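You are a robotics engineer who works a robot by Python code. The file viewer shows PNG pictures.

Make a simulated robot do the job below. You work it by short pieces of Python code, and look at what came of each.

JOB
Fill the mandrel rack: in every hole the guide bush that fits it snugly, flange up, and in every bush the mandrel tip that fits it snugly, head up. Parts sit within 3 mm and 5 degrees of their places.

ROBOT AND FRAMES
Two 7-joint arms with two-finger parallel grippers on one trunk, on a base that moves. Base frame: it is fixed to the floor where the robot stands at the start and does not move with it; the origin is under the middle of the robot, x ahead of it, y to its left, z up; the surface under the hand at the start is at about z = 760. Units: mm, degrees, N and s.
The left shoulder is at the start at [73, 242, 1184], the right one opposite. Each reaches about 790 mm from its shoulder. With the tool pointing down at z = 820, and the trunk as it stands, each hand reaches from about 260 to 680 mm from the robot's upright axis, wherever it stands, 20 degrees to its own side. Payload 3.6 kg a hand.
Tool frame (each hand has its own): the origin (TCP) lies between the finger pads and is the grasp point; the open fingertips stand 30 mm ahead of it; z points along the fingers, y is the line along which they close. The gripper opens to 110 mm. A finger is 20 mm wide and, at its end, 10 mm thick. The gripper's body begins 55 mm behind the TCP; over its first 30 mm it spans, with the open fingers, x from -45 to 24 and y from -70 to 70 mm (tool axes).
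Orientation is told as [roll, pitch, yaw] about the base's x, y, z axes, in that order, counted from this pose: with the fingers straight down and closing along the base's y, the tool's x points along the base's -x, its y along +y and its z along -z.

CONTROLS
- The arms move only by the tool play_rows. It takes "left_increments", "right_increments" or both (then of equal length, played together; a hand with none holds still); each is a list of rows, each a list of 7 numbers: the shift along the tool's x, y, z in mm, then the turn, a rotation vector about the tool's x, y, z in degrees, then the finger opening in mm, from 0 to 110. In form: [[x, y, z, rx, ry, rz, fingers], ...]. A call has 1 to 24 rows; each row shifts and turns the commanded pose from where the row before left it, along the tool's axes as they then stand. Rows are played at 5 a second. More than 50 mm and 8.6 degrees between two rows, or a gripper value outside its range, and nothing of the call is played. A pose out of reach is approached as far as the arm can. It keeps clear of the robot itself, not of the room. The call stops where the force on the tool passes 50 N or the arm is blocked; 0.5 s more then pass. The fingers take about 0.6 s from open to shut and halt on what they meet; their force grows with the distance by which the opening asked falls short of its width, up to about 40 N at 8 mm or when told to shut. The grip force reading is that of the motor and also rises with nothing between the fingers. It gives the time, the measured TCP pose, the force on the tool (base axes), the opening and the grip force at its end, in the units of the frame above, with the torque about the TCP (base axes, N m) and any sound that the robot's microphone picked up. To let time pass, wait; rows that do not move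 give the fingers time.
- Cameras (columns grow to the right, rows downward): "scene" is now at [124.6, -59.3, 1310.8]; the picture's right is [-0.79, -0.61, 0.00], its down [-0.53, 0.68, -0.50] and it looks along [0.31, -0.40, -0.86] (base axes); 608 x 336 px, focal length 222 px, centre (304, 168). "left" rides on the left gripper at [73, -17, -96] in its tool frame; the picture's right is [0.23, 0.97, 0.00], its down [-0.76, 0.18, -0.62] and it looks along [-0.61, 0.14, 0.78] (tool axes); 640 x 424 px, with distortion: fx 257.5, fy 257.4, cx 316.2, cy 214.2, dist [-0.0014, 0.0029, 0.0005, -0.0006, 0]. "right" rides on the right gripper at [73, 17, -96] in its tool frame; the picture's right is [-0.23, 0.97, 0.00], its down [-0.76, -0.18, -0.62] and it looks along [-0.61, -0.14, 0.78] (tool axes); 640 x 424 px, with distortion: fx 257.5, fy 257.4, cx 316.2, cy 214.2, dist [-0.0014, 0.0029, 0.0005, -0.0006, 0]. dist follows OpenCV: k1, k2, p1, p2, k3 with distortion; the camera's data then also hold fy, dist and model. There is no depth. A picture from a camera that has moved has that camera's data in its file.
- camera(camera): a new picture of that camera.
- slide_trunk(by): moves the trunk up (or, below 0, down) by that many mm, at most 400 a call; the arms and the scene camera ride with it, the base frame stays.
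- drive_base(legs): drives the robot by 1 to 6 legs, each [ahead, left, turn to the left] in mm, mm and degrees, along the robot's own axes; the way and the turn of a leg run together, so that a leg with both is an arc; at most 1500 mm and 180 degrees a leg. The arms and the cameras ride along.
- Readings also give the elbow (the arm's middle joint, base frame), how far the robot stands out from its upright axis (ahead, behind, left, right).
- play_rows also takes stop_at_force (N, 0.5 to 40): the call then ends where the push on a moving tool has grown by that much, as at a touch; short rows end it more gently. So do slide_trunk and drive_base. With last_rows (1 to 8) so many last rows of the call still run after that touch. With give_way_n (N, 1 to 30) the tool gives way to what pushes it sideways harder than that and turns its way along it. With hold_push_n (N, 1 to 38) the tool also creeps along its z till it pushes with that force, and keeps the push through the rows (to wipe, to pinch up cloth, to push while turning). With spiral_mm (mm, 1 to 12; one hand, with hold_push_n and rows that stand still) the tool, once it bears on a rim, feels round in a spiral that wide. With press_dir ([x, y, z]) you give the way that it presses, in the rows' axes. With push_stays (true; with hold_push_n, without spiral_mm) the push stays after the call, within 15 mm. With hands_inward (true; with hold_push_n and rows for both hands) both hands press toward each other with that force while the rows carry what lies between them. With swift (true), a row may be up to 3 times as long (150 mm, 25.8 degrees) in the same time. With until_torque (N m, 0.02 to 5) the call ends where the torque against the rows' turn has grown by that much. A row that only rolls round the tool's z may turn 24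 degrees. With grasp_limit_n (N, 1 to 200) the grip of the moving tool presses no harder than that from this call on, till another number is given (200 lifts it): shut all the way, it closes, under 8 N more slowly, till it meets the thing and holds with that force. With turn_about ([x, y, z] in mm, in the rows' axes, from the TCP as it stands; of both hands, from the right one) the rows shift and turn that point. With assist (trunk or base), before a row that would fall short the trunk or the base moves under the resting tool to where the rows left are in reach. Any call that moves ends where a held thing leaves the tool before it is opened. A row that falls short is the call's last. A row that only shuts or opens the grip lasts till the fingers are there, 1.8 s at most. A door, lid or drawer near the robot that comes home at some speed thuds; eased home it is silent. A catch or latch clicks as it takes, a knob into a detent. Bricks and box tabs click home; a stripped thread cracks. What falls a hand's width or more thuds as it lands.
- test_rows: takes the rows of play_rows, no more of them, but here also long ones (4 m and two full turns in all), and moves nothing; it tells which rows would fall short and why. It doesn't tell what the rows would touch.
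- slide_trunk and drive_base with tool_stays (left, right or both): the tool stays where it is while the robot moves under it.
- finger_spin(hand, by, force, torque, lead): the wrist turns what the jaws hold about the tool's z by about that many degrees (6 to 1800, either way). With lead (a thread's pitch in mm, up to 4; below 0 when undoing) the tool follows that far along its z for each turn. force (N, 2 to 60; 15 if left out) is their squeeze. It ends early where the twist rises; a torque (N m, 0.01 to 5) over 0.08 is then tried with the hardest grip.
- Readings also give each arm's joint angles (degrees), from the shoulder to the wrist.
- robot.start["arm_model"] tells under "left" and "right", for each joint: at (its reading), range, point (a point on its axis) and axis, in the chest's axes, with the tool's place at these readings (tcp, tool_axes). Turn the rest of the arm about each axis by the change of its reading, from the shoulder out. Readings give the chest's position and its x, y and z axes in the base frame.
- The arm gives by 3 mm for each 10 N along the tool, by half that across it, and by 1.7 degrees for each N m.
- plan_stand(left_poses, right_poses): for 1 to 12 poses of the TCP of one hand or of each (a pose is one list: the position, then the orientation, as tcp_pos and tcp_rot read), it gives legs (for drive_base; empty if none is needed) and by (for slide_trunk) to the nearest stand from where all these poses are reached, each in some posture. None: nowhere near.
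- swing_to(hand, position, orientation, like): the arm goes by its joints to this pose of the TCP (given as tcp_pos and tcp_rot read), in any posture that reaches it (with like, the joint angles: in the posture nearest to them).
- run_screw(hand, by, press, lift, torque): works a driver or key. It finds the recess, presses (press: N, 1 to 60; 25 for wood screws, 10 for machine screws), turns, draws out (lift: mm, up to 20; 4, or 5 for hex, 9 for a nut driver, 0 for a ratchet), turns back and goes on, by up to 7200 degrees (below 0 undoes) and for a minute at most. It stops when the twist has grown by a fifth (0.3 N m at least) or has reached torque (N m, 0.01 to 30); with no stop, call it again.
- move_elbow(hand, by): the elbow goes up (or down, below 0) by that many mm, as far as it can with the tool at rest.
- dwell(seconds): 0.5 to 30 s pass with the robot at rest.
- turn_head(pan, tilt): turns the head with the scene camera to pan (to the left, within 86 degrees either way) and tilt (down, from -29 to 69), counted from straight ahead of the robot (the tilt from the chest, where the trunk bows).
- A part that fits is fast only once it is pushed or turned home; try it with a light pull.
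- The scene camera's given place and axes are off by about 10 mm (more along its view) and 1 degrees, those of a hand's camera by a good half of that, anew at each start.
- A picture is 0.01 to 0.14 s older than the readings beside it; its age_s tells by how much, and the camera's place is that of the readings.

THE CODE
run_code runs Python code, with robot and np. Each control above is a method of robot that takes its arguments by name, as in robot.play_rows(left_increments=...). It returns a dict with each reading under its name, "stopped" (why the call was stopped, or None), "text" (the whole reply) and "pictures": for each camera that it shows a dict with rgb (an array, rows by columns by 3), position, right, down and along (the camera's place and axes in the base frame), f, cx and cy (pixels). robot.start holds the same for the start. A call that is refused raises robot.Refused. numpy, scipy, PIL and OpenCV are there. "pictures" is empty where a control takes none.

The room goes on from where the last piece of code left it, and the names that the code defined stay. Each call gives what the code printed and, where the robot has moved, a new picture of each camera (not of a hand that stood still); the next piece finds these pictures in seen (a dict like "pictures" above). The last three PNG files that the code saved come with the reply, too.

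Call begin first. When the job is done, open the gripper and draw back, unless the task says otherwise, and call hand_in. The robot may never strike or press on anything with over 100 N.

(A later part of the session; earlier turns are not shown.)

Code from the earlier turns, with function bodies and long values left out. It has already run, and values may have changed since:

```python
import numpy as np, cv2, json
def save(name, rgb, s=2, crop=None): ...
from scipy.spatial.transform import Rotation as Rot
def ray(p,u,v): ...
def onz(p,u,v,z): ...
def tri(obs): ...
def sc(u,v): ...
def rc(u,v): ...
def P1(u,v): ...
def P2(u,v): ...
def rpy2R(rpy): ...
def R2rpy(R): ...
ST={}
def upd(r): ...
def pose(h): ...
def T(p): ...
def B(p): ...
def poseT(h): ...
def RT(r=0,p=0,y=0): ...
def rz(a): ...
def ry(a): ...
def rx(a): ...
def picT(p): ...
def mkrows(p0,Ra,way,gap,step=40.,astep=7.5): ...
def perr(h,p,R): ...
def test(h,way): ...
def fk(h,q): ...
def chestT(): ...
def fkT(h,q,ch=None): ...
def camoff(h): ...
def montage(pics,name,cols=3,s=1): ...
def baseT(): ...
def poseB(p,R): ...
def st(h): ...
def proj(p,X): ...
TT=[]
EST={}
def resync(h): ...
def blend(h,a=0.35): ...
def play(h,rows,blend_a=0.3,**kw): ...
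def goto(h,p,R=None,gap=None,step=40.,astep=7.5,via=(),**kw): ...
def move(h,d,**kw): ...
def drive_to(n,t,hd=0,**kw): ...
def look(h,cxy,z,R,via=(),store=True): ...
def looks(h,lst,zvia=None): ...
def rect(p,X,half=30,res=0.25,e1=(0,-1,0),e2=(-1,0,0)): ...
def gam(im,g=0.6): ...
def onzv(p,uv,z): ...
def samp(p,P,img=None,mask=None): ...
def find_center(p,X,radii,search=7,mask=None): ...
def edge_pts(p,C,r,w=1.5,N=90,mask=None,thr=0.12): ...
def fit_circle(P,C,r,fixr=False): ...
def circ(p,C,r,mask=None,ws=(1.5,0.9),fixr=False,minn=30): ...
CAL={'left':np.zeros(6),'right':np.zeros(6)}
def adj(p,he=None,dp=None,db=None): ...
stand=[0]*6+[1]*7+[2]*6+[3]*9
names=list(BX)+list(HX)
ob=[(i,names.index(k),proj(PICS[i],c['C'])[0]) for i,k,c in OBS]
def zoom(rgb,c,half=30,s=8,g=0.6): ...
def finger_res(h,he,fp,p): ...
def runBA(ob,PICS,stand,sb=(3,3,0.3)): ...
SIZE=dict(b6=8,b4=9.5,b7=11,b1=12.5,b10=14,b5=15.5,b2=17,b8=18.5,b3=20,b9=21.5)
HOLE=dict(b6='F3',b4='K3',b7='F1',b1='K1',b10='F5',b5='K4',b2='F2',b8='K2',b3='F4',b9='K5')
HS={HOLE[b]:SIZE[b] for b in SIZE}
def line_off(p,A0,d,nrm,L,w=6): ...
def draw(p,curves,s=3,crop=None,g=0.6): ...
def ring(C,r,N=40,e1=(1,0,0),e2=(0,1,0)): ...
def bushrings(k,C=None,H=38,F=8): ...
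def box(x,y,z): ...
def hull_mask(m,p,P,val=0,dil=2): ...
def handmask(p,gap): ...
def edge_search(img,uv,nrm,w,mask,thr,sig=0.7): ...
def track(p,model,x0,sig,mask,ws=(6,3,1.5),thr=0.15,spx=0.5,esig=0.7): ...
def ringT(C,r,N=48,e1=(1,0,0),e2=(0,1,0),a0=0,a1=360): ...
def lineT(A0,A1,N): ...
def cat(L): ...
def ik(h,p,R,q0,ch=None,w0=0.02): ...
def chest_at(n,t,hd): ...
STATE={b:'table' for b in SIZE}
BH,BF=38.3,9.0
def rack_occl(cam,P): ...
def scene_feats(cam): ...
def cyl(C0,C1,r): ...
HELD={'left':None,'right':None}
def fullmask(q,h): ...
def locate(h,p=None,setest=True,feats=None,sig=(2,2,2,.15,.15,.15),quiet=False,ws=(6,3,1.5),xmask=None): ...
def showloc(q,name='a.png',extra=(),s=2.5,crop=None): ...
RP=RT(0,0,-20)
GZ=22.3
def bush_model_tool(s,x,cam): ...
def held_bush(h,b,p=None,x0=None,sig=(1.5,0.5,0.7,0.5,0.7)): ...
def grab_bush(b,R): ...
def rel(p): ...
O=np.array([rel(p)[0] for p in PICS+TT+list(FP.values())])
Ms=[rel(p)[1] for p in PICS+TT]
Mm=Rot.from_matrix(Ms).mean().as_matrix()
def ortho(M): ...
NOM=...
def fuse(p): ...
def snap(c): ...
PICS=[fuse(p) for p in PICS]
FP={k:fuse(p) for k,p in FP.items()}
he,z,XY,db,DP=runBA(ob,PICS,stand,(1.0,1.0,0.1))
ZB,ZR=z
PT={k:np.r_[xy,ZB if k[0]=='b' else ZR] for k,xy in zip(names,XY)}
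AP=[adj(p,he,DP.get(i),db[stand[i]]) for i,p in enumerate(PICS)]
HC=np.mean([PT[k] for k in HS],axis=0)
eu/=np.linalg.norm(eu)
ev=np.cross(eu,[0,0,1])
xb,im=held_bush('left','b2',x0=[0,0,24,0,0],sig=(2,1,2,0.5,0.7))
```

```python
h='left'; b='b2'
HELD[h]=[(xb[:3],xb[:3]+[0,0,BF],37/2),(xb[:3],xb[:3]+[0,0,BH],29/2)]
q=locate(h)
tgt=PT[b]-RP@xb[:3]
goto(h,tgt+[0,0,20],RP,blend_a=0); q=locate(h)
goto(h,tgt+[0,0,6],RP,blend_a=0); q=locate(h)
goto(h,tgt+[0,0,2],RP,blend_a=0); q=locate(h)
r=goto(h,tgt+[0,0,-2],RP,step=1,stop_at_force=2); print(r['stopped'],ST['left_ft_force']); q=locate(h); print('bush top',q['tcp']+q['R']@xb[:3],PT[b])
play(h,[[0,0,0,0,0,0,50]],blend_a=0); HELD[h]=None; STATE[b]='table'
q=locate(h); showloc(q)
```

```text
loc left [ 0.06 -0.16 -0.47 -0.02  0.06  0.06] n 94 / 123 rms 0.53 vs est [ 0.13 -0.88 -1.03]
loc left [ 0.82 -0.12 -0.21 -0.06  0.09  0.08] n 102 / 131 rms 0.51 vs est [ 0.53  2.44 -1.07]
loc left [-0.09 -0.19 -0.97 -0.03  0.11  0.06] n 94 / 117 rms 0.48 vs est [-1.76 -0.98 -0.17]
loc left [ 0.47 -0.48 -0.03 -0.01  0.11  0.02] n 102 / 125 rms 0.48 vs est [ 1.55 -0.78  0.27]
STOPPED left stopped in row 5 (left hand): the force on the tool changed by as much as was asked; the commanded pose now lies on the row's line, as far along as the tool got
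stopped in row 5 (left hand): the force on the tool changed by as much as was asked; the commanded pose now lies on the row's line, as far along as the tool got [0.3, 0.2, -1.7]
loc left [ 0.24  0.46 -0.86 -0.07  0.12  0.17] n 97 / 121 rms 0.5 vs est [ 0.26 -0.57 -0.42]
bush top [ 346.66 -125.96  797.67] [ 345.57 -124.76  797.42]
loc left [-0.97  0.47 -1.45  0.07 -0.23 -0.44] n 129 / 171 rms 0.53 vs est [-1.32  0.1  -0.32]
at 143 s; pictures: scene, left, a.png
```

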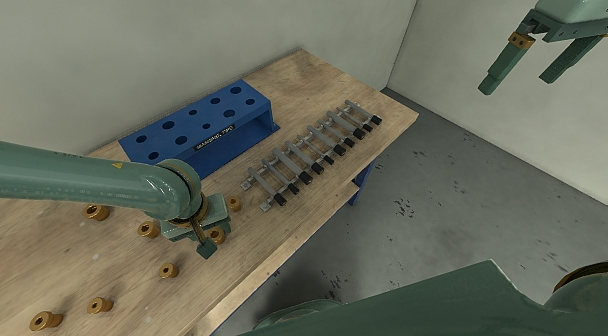

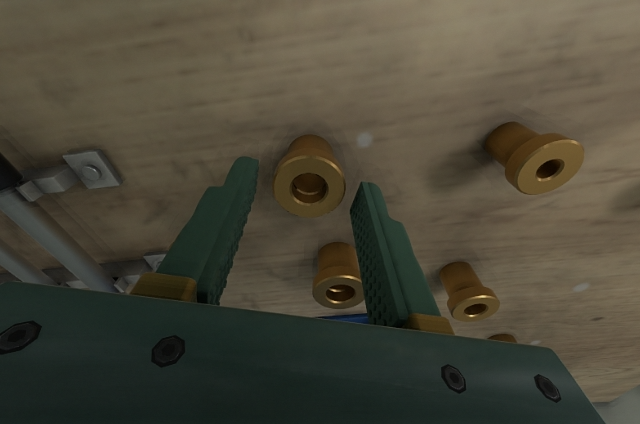

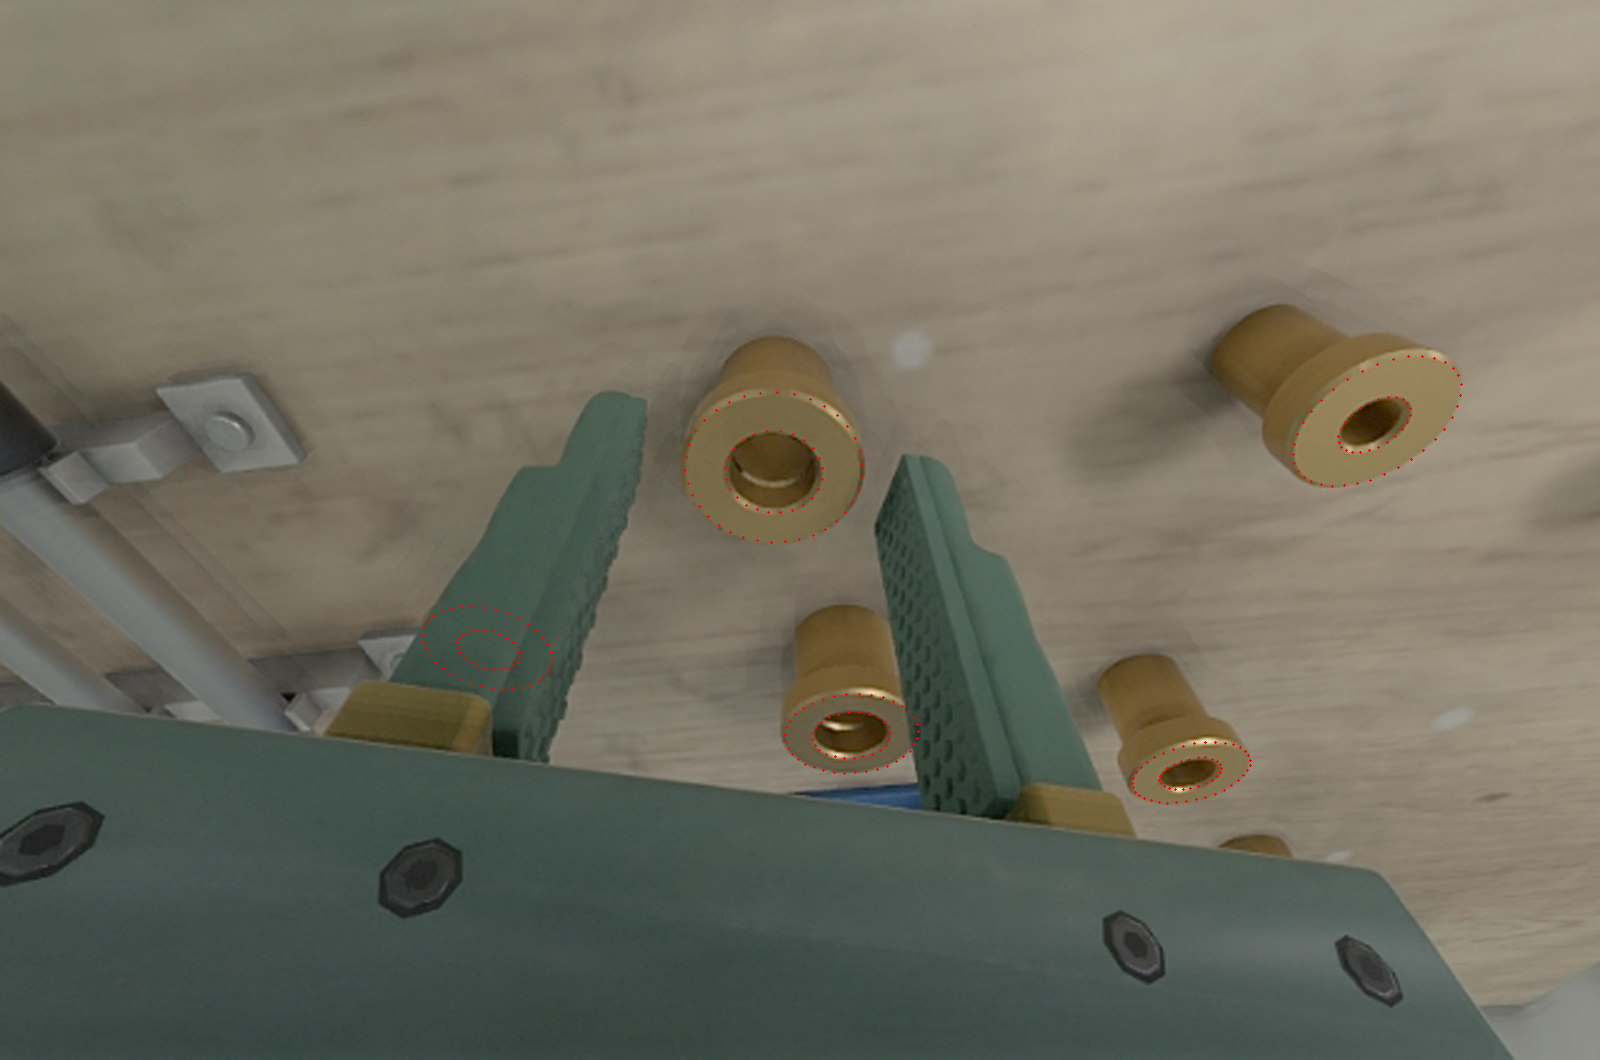

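```python
PT['b2'][:2]=[346.66,-125.96]
def servo(h,tgt,R,pt=(0,0,0),tol=0.35,tolz=0.8,n=5,gain=0.8,**kw):
    """bring the tool point pt to tgt by camera"""
    for i in range(n+1):
        q=locate(h,quiet=True,**kw)
        e=tgt-(q['tcp']+q['R']@np.array(pt,float)); a=Rot.from_matrix(R@q['R'].T).as_rotvec()
        print('  servo',i,'e',e,'ang',np.degrees(a),'n',q['info']['n'],'rms',q['info']['rms'])
        if q['info']['n']<=25: raise RuntimeError('lost')
        if (np.linalg.norm(e[:2])<tol and abs(e[2])<tolz) or i==n: break
        if np.degrees(np.linalg.norm(a))>0.5:
            goto(h,tgt-R@np.array(pt,float),R,blend_a=0)
        else: move(h,gain*e)
    return q,e
def grab_bush(b,R,hover=True):
    h='left'
    if hover:
        goto(h,PT[b]+[0,0,GZ+14],R,blend_a=0)
        servo(h,PT[b]+[0,0,GZ+14],R,tol=1.5,tolz=2.5,n=2)
    goto(h,PT[b]+[0,0,GZ],R,blend_a=0)
    servo(h,PT[b]+[0,0,GZ],R,tol=0.8,tolz=0.6,n=4)
    r=play(h,[[0,0,0,0,0,0,0]],blend_a=0,grasp_limit_n=30)
    print('gap',ST['left_finger_gap'],'want',SIZE[b]+20,'grip',ST['left_grip_force'],'F',ST['left_ft_force'])
    q=locate(h,setest=False)
    x0=np.r_[q['R'].T@(PT[b]-q['tcp']),0,0]; print('by scene',x0)
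    x0[1]=0
    STATE[b]='hand'
    move(h,[0,0,15],step=10); move(h,[0,0,45])
    x,im=held_bush(h,b,x0=x0,sig=(1,0.3,0.7,0.4,0.5))
    s=SIZE[b]; HELD[h]=[(x[:3],x[:3]+[0,0,BF],(s+20)/2),(x[:3],x[:3]+[0,0,BH],(s+12)/2)]
    print('gap',ST['left_finger_gap'],'F',ST['left_ft_force'])
    return x,im
def bush_bottom(x): return x[:3]+Rot.from_rotvec(np.radians([x[3],x[4],0])).apply([0,0,BH])
def over_hole(b,x,R,zup=1000):
    h='left'; k=HOLE[b]; p0=EST[h][0]; pt=bush_bottom(x)
    tgt=PT[k]+[0,0,25]-R@pt
    goto(h,tgt,R,via=[([p0[0],p0[1],zup],EST[h][1]),([tgt[0],tgt[1],zup],R)])
    q,e=servo(h,PT[k]+[0,0,25],R,pt,tol=1.0,tolz=2,n=2)
    return q
xb,im=grab_bush('b2',RP,hover=False); save('b.png',im,1)
q=over_hole('b2',xb,RP); showloc(q)
```

```text
servo 0 e [-0.22  0.66 -0.53] ang [-0.43 -0.39 -0.33] n 133 rms 0.4
gap 36.1 want 37 grip 27.6 F [0.5, 0.2, -0.2]
loc left [ 0.06  0.41 -0.52 -0.22  0.04  0.07] n 113 / 152 rms 0.55 vs est [ 0.71  1.19 -0.46]
by scene [ 0.58 -0.79 22.37  0.    0.  ]
held b2 [-0.48 -0.04 22.35  0.12 -0.73] n 74 78 rms 0.33 sd [0.15 0.08 0.26 0.18 0.16]
gap 36.1 F [-0.6, -0.4, -2.0]
  servo 0 e [-1.55 -2.55 -1.55] ang [ 0.33  0.27 -0.33] n 543 rms 0.32
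  servo 1 e [0.41 0.56 1.54] ang [-0.12 -0.19  0.16] n 547 rms 0.31
at 152 s; pictures: scene, left, b.png, a.png
```

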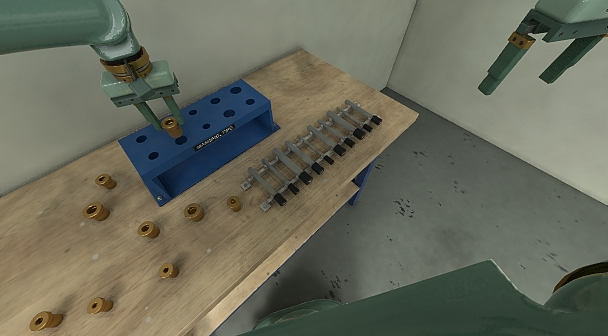

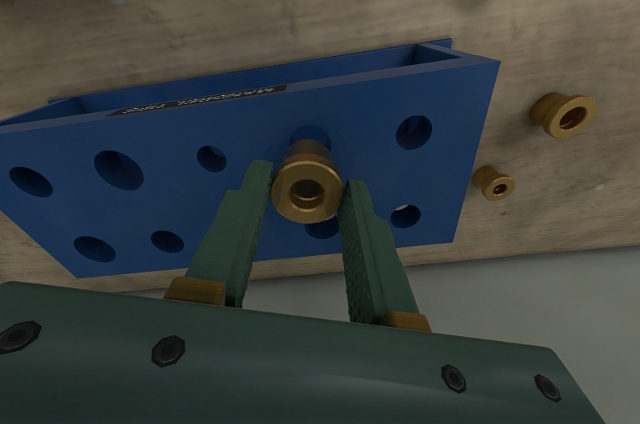

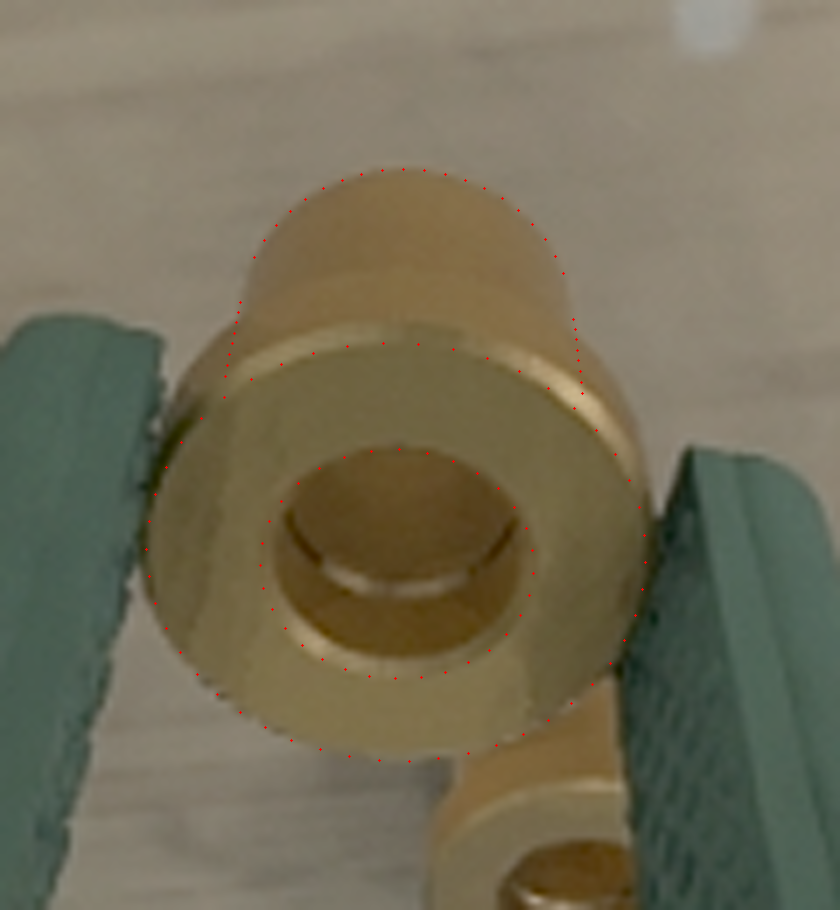

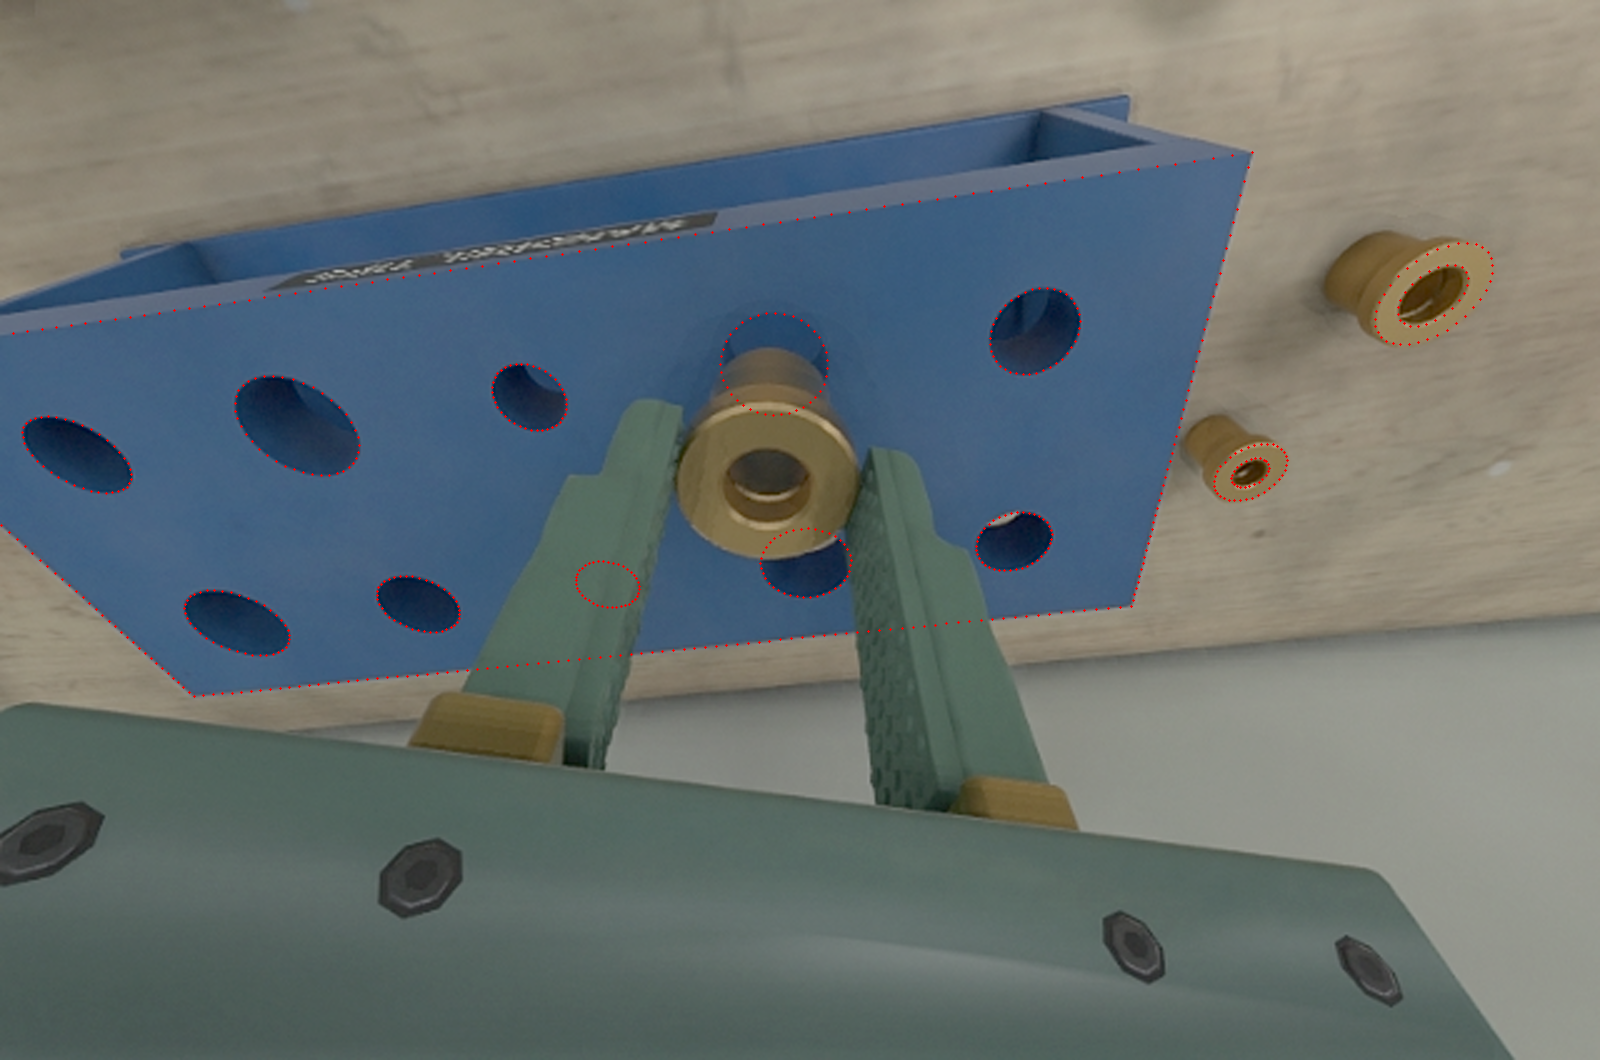

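```python
h='left';b='b2';k=HOLE[b]
xb2,im=held_bush(h,b,x0=xb,sig=(1,0.3,0.3,0.4,0.5)); print(bush_bottom(xb),bush_bottom(xb2))
pt=bush_bottom(xb2)
goto(h,PT[k]+[0,0,4]-RP@pt,RP,step=12,blend_a=0)
q,e=servo(h,PT[k]+[0,0,3],RP,pt,tol=0.3,tolz=1.2,n=6)
r=move(h,[0,0,-12],step=1.5,stop_at_force=5); print(ST['left_ft_force'],ST['left_wrist_torque'])
q=locate(h); print('bottom rel hole',q['tcp']+q['R']@pt-PT[k]); showloc(q,crop=(200,80,440,260),s=5)
```

```text
held b2 [-0.48 -0.03 22.27  0.18 -0.58] n 77 81 rms 0.31 sd [0.12 0.08 0.19 0.18 0.15]
[-0.97 -0.13 60.65] [-0.87 -0.16 60.57]
  servo 0 e [ 0.24 -0.56 -0.67] ang [ 0.21  0.06 -0.36] n 483 rms 0.34
  servo 1 e [ 0.24 -0.57 -0.68] ang [ 0.21  0.06 -0.36] n 486 rms 0.33
  servo 2 e [-0.19 -0.18 -0.48] ang [ 0.21  0.07 -0.35] n 487 rms 0.33
[1.3, -0.8, -1.5] [-0.03, -0.03, -0.03]
loc left [ 1.07 -0.06 -0.72  0.04  0.12  0.07] n 443 / 502 rms 0.37 vs est [-0.15 -0.22  0.01]
bottom rel hole [ 0.13 -0.09 -8.5 ]
at 158 s; pictures: scene, left, a.png
```

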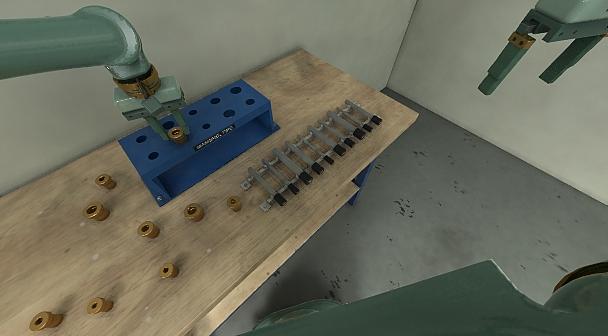

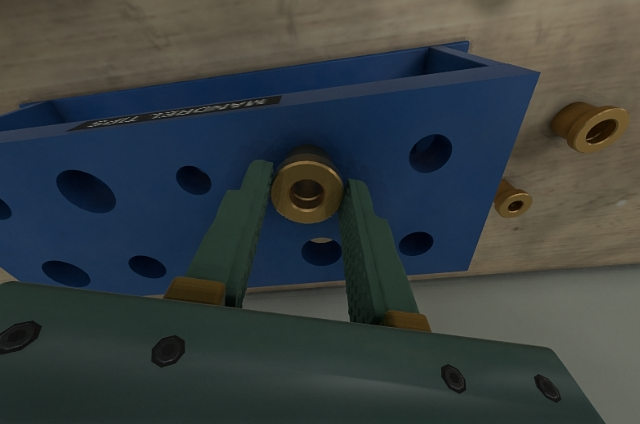

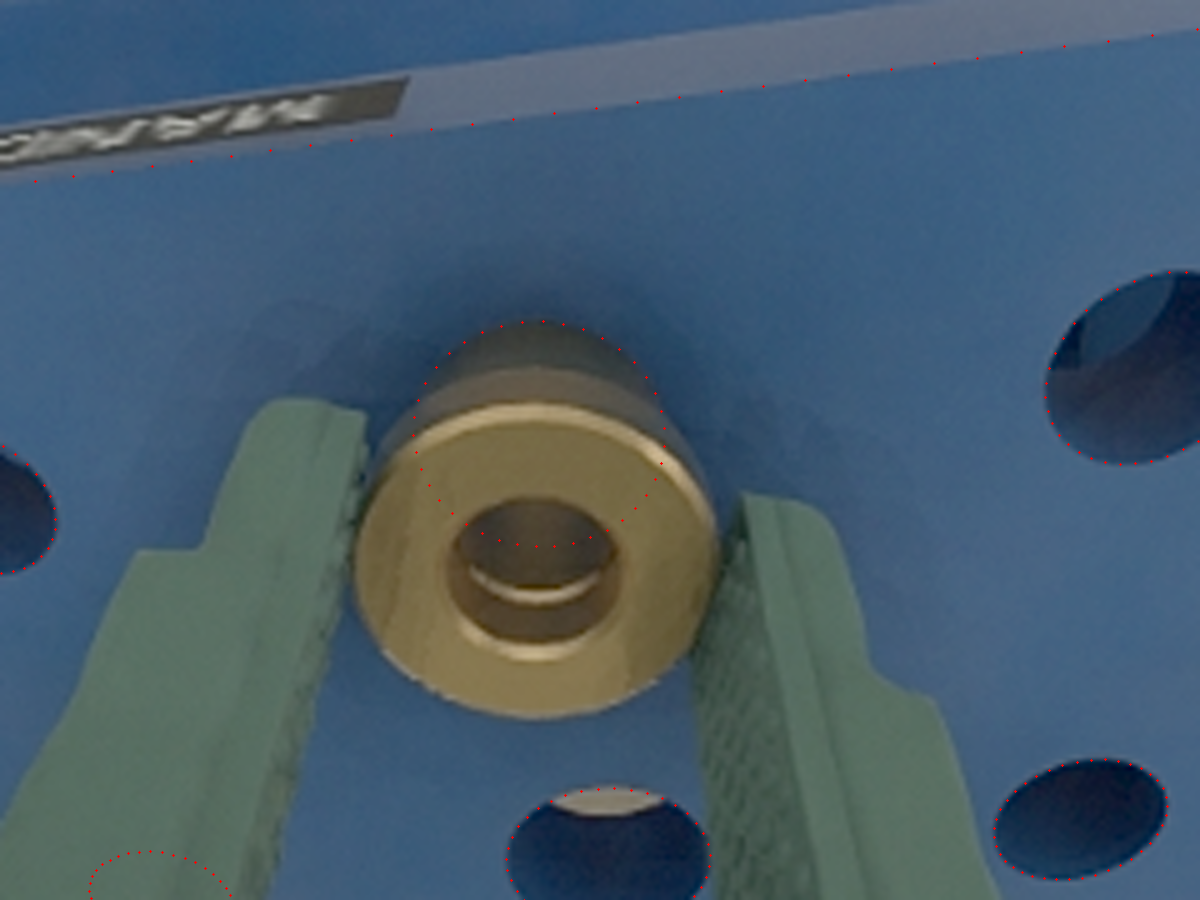

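```python
r=move(h,[0,0,-25],step=2,stop_at_force=6); print(ST['left_ft_force'],ST['left_wrist_torque'])
q=locate(h); rel_=q['tcp']+q['R']@pt-PT[k]; print('bottom rel hole',rel_)
if rel_[2]<-27:
    play(h,[[0,0,0,0,0,0,SIZE[b]+20+14]],blend_a=0); HELD[h]=None; STATE[b]='rack'
    move(h,[0,0,50],step=20)
    q=locate(h); showloc(q)
    for z in (8,9,10): 
        c=circ(q,PT[k]+[0,0,z],(SIZE[b]+18.1)/2,mask=q['mask']); print(z,c['C']-PT[k],2*c['r'])
```

```text
STOPPED left stopped in row 13 (left hand): the force on the tool changed by as much as was asked; the commanded pose now lies on the row's line, as far along as the tool got
[1.4, -2.1, 0.1] [-0.05, -0.07, 0.02]
loc left [-0.16  0.09  0.1   0.05  0.09  0.1 ] n 381 / 415 rms 0.33 vs est [ 0.29 -0.26  0.75]
bottom rel hole [  0.45  -0.1  -28.32]
loc left [0.46 0.85 0.05 0.02 0.06 0.04] n 534 / 585 rms 0.34 vs est [-0.81  0.47 -0.01]
8 [0.02 0.24 8.  ] 36.97592583438029
9 [-0.43  0.32  9.  ] 36.75247910297124
10 [-0.89  0.41 10.  ] 36.51549862525003
at 165 s; pictures: scene, left, a.png
```

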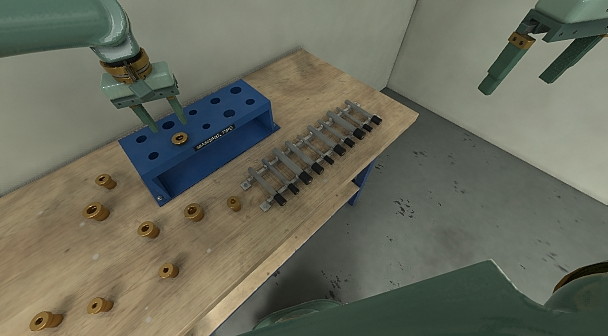

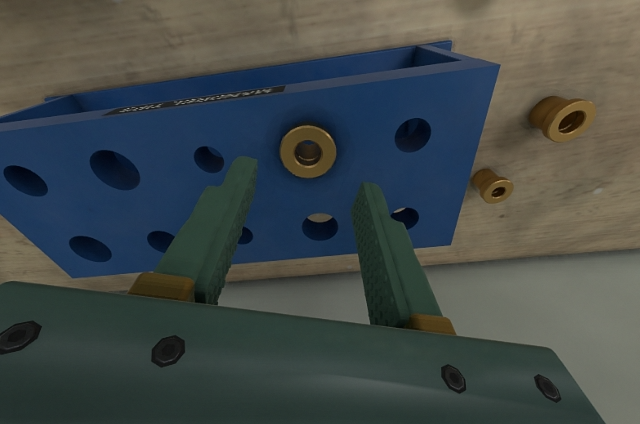

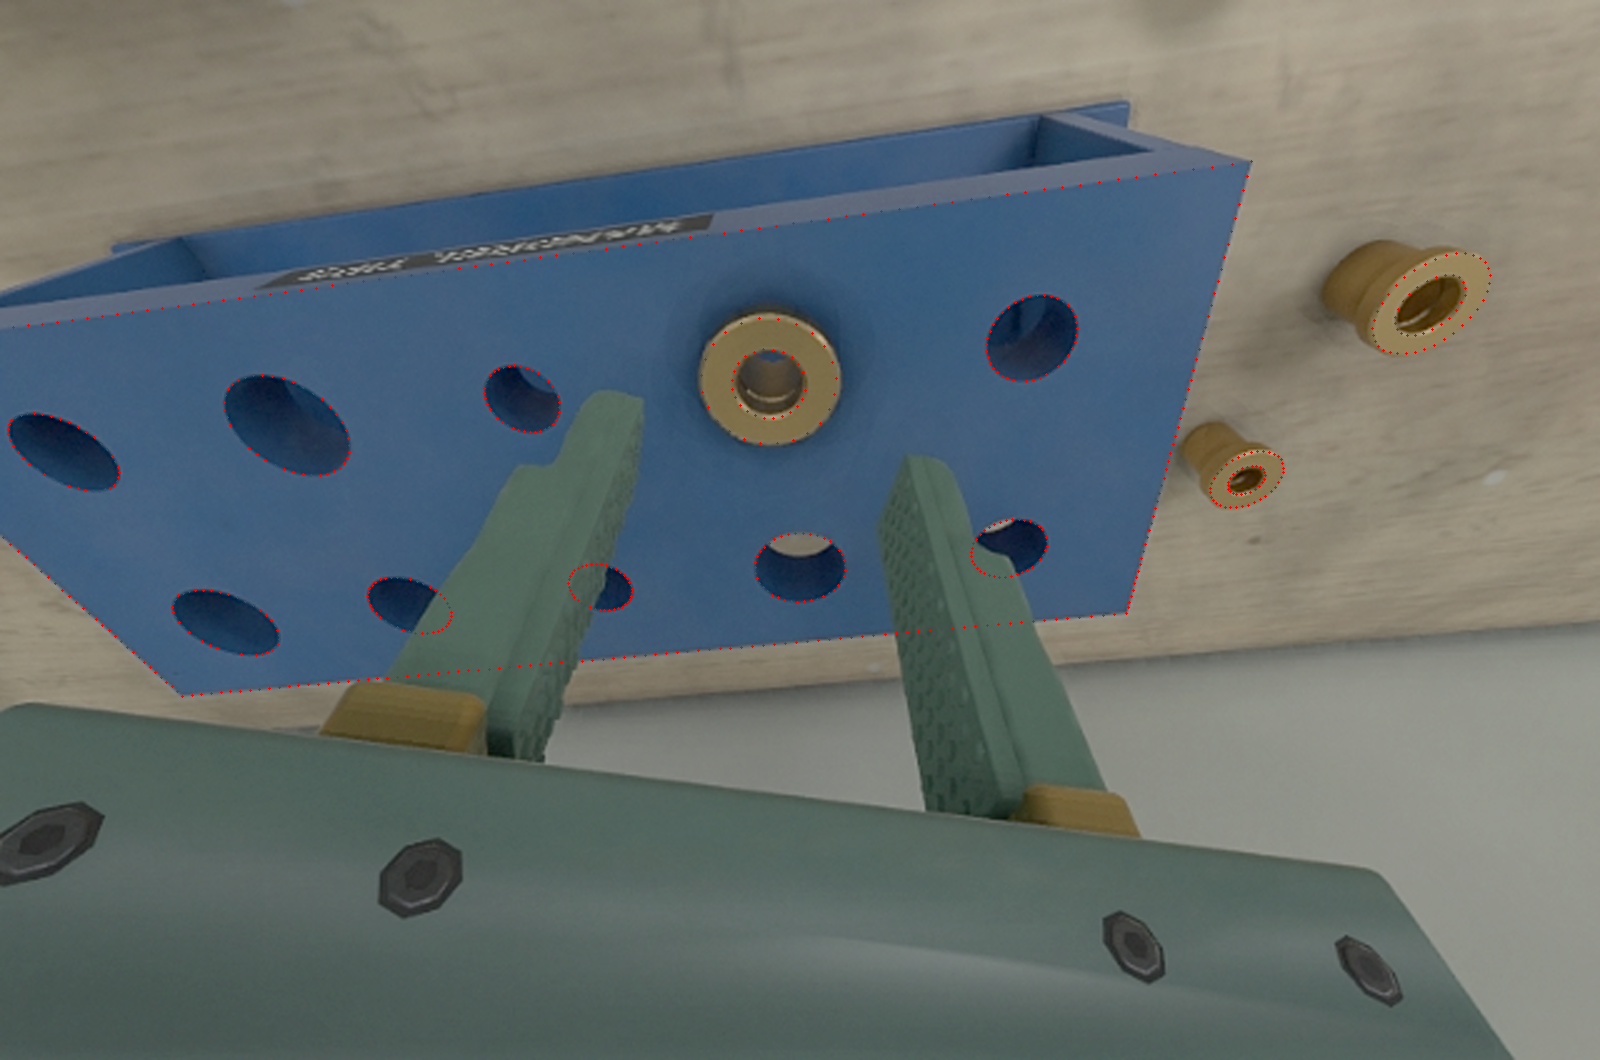

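```python
def insert_bush(b,x,R):
    h='left';k=HOLE[b]
    x,im=held_bush(h,b,x0=x,sig=(1,0.3,0.3,0.4,0.5)); pt=bush_bottom(x)
    goto(h,PT[k]+[0,0,4]-R@pt,R,step=12,blend_a=0)
    for attempt in range(3):
        q,e=servo(h,PT[k]+[0,0,3],R,pt,tol=0.3,tolz=1.2,n=6)
        r=move(h,[0,0,-11],step=1.5,stop_at_force=5)
        q=locate(h,quiet=True); d=q['tcp']+q['R']@pt-PT[k]; print('bottom rel hole',d,'F',ST['left_ft_force'])
        if d[2]<-3: break
        move(h,[0,0,3.5-d[2]])
        x,im=held_bush(h,b,x0=x,sig=(1,0.3,0.5,0.6,1)); pt=bush_bottom(x)
    else:
        print('NOT IN'); return False
    for attempt in range(3):
        r=move(h,[0,0,-(33+d[2])],step=2,stop_at_force=6)
        q=locate(h,quiet=True); d=q['tcp']+q['R']@pt-PT[k]; print('bottom rel hole',d,'F',ST['left_ft_force'])
        if d[2]<-27.3: break
    else:
        print('NOT DOWN'); return False
    play(h,[[0,0,0,0,0,0,SIZE[b]+20+14]],blend_a=0); HELD[h]=None; STATE[b]='rack'
    move(h,[0,0,50],step=20)
    q=locate(h,quiet=True)
    c=circ(q,PT[k]+[0,0,8.5],(SIZE[b]+18.1)/2,mask=q['mask'])
    if c: print('seated',b,k,c['C']-PT[k],2*c['r'])
    showloc(q,s=2)
    return True
def do_bush(b,R1=None,R2=None):
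    h='left'; R1=RP if R1 is None else R1; R2=RP if R2 is None else R2
    p0,Ra=EST[h]; k=HOLE[b]
    way=[([p0[0],p0[1],1000],Ra),([*PT[b][:2],1000],R1),(PT[b]+[0,0,70],R1)]
    t=test(h,way+[(PT[b]+[0,0,GZ],R1),([*PT[b][:2],1000],R1),([*PT[k][:2],1000],R2),(PT[k]+[0,0,28],R2)])
    if t!='every row is in reach': print(t); return False
    goto(h,*way[-1],gap=SIZE[b]+20+26,via=way[:-1])
    q=locate(h)
    x,im=grab_bush(b,R1); save('b.png',im,0.6)
    if abs(ST['left_finger_gap']-(SIZE[b]+19.1))>0.7: print('ODD GAP'); return False
    over_hole(b,x,R2)
    return insert_bush(b,x,R2)
print(do_bush('b1'))
```

```text
loc left [ 1.53 -0.71 -0.4   0.07  0.01  0.37] n 85 / 123 rms 0.59 vs est [ 0.39 -0.28  0.33]
  servo 0 e [ 1.39 -0.98 -0.46] ang [0.1  0.06 0.63] n 115 rms 0.38
  servo 1 e [-1.03 -0.18  0.83] ang [ 0.09 -0.01  0.17] n 117 rms 0.36
  servo 0 e [ 0.52  0.69 -0.04] ang [-0.23  0.35 -0.3 ] n 119 rms 0.35
  servo 1 e [-1.35  0.11  0.06] ang [0.06 0.01 0.21] n 112 rms 0.38
  servo 2 e [-0.16  0.51  0.56] ang [0.06 0.04 0.19] n 114 rms 0.34
gap 31.5 want 32.5 grip 28.0 F [-0.2, 0.1, 0.1]
loc left [-0.18 -0.17 -0.93  0.02 -0.08 -0.27] n 114 / 119 rms 0.32 vs est [-0.41  0.68 -0.03]
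by scene [-0.29 -0.08 21.71  0.    0.  ]
held b1 [-0.47 -0.04 21.97 -0.05 -0.5 ] n 76 80 rms 0.32 sd [0.17 0.08 0.27 0.18 0.16]
gap 31.7 F [0.0, -0.1, -1.3]
  servo 0 e [-0.45 -2.11 -2.02] ang [-0.06 -0.3  -0.23] n 364 rms 0.35
  servo 1 e [-0.11 -0.55  0.99] ang [-0.06 -0.31 -0.21] n 349 rms 0.37
held b1 [-0.57 -0.02 22.06 -0.19 -0.36] n 73 80 rms 0.33 sd [0.13 0.08 0.21 0.19 0.16]
  servo 0 e [-0.23  0.7  -0.02] ang [ 0.23  0.05 -0.2 ] n 312 rms 0.37
  servo 1 e [-0.31  0.71 -0.06] ang [ 0.22  0.04 -0.2 ] n 311 rms 0.37
  servo 2 e [ 0.64 -0.4   0.01] ang [ 0.23  0.02 -0.2 ] n 313 rms 0.36
  servo 3 e [ 0.22 -0.01  0.13] ang [ 0.22  0.02 -0.19] n 312 rms 0.38
bottom rel hole [ 0.23 -0.15 -8.96] F [-0.8, 0.1, -0.8]
STOPPED left stopped in row 13 (left hand): the force on the tool changed by as much as was asked; the commanded pose now lies on the row's line, as far along as the tool got
bottom rel hole [  0.52  -0.05 -28.89] F [0.0, 0.8, -1.6]
seated b1 K1 [-0.15  0.13  8.5 ] 32.50112773425198
True
at 195 s; pictures: scene, left, b.png, a.png
```

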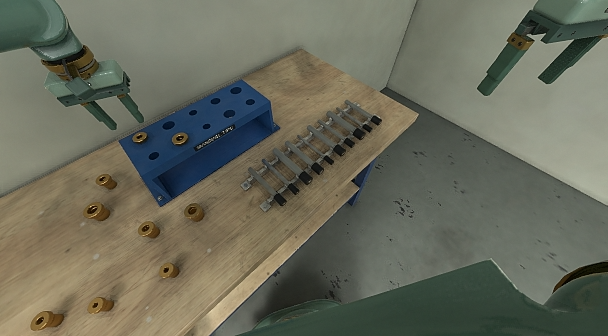

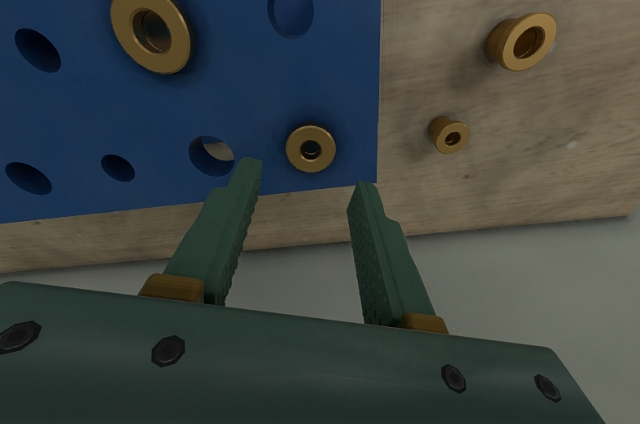

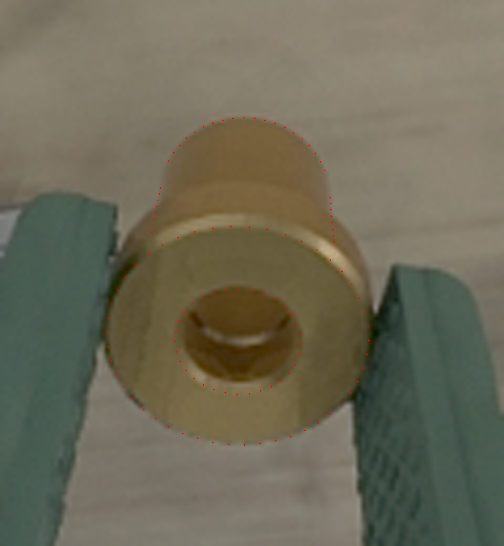

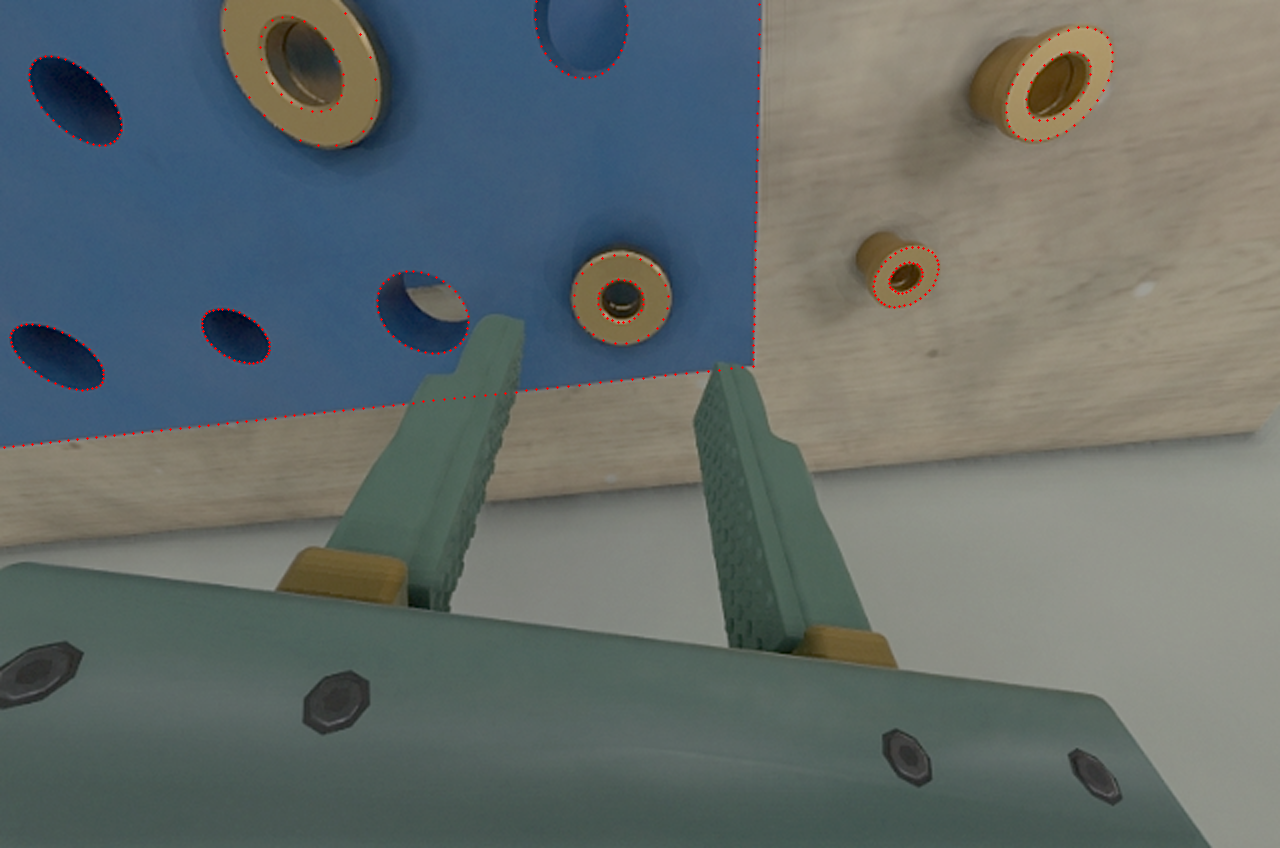

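```python
print(do_bush('b8',RT(0,0,-5)))
```

```text
left hand would fall short: row 2, 3, 5, 6 (row 2: joint 4 at its end (1 is at the shoulder); short by 79.0 mm and 2.0 degrees; another posture of the arm reaches the last pose; with assist the robot looks for a place from which the rows are in reach)
False
at 195 s; pictures: scene
```

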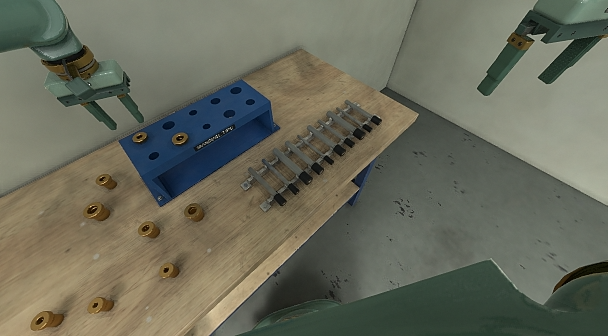

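```python
def gate(b):
    n,t=PT[b][:2]
    if n>560: return np.array([n-20,t+10])
    return np.array([max(n,450),np.clip(t,-150,120)])
def over_hole(b,x,R,zup=1000):
    h='left'; k=HOLE[b]; p0,Ra=EST[h]; pt=bush_bottom(x); g=gate(b)
    tgt=PT[k]+[0,0,25]-R@pt
    goto(h,tgt,R,via=[([*g,900],Ra),([*g,zup],Ra),([tgt[0],tgt[1],zup],R)])
    q,e=servo(h,PT[k]+[0,0,25],R,pt,tol=1.0,tolz=2,n=2)
    return q
def do_bush(b,R1=None,R2=None):
    h='left'; R1=RP if R1 is None else R1; R2=RP if R2 is None else R2
    p0,Ra=EST[h]; k=HOLE[b]; g=gate(b)
    way=[([p0[0],p0[1],1000],Ra),([*g,1000],R1),([*g,900],R1),(PT[b]+[0,0,70],R1)]
    t=test(h,way+[(PT[b]+[0,0,GZ],R1),(PT[b]+[0,0,GZ+60],R1),([*g,900],R1),([*g,1000],R1),([*PT[k][:2],1000],R2),(PT[k]+[0,0,28],R2)])
    if t!='every row is in reach': print(t); return False
    goto(h,*way[-1],gap=SIZE[b]+20+26,via=way[:-1])
    q=locate(h)
    x,im=grab_bush(b,R1); save('b.png',im,0.6)
    if abs(ST['left_finger_gap']-(SIZE[b]+19.1))>0.7: print('ODD GAP'); return False
    over_hole(b,x,R2)
    return insert_bush(b,x,R2)
goto('left',[560,-60,1010],RP)
drive_to(-30,-150,-30)
print(do_bush('b8',RT(0,0,-5)))
```

```text
base [ -27.94 -151.61  -30.2 ]
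loc left [ 0.85  0.57 -0.75 -0.01 -0.04 -0.06] n 114 / 134 rms 0.44 vs est [ 0.91 -1.56 -1.82]
  servo 0 e [-1.43 -0.34  0.53] ang [ 0.11  0.01 -0.01] n 92 rms 0.4
  servo 0 e [-0.64 -1.32 -0.61] ang [ 0.14 -0.01 -0.02] n 75 rms 0.43
  servo 1 e [ 0.58  0.29 -0.41] ang [ 0.12 -0.08 -0.08] n 78 rms 0.42
gap 37.8 want 38.5 grip 27.7 F [0.0, 0.0, 0.7]
loc left [ 0.6   1.58 -0.01 -0.05  0.1  -0.11] n 108 / 114 rms 0.31 vs est [-0.13  0.41  0.52]
by scene [-0.79 -0.09 23.23  0.    0.  ]
held b8 [-0.89 -0.09 23.37  0.06 -0.43] n 80 85 rms 0.32 sd [0.14 0.07 0.24 0.17 0.15]
gap 37.8 F [0.7, 0.8, -0.9]
  servo 0 e [0.81 1.46 1.72] ang [-0.23  0.1  -0.37] n 386 rms 0.4
  servo 1 e [ 0.64 -0.02 -0.94] ang [-0.23  0.1  -0.38] n 403 rms 0.4
held b8 [-0.97 -0.06 23.4   0.05 -0.37] n 75 83 rms 0.35 sd [0.12 0.08 0.19 0.19 0.15]
  servo 0 e [ 0.06 -1.43 -1.2 ] ang [-0.24  0.05  0.14] n 320 rms 0.4
  servo 1 e [ 0.26 -0.32 -1.02] ang [-0.24  0.07  0.14] n 315 rms 0.39
  servo 2 e [ 0.02  1.   -0.62] ang [-0.25  0.06  0.13] n 310 rms 0.4
  servo 3 e [-0.2  -0.54 -0.11] ang [-0.25  0.05  0.13] n 310 rms 0.4
  servo 4 e [ 0.22 -0.01  0.28] ang [-0.24  0.05  0.14] n 315 rms 0.39
bottom rel hole [ 0.09  0.28 -7.89] F [0.4, -1.7, -1.3]
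STOPPED left stopped in row 13 (left hand): the force on the tool changed by as much as was asked; the commanded pose now lies on the row's line, as far along as the tool got
bottom rel hole [  0.29  -0.17 -28.87] F [3.2, -1.7, -0.8]
seated b8 K2 [-0.36  0.14  8.5 ] 38.430891551352055
True
at 232 s; pictures: scene, right, left, b.png, a.png
```

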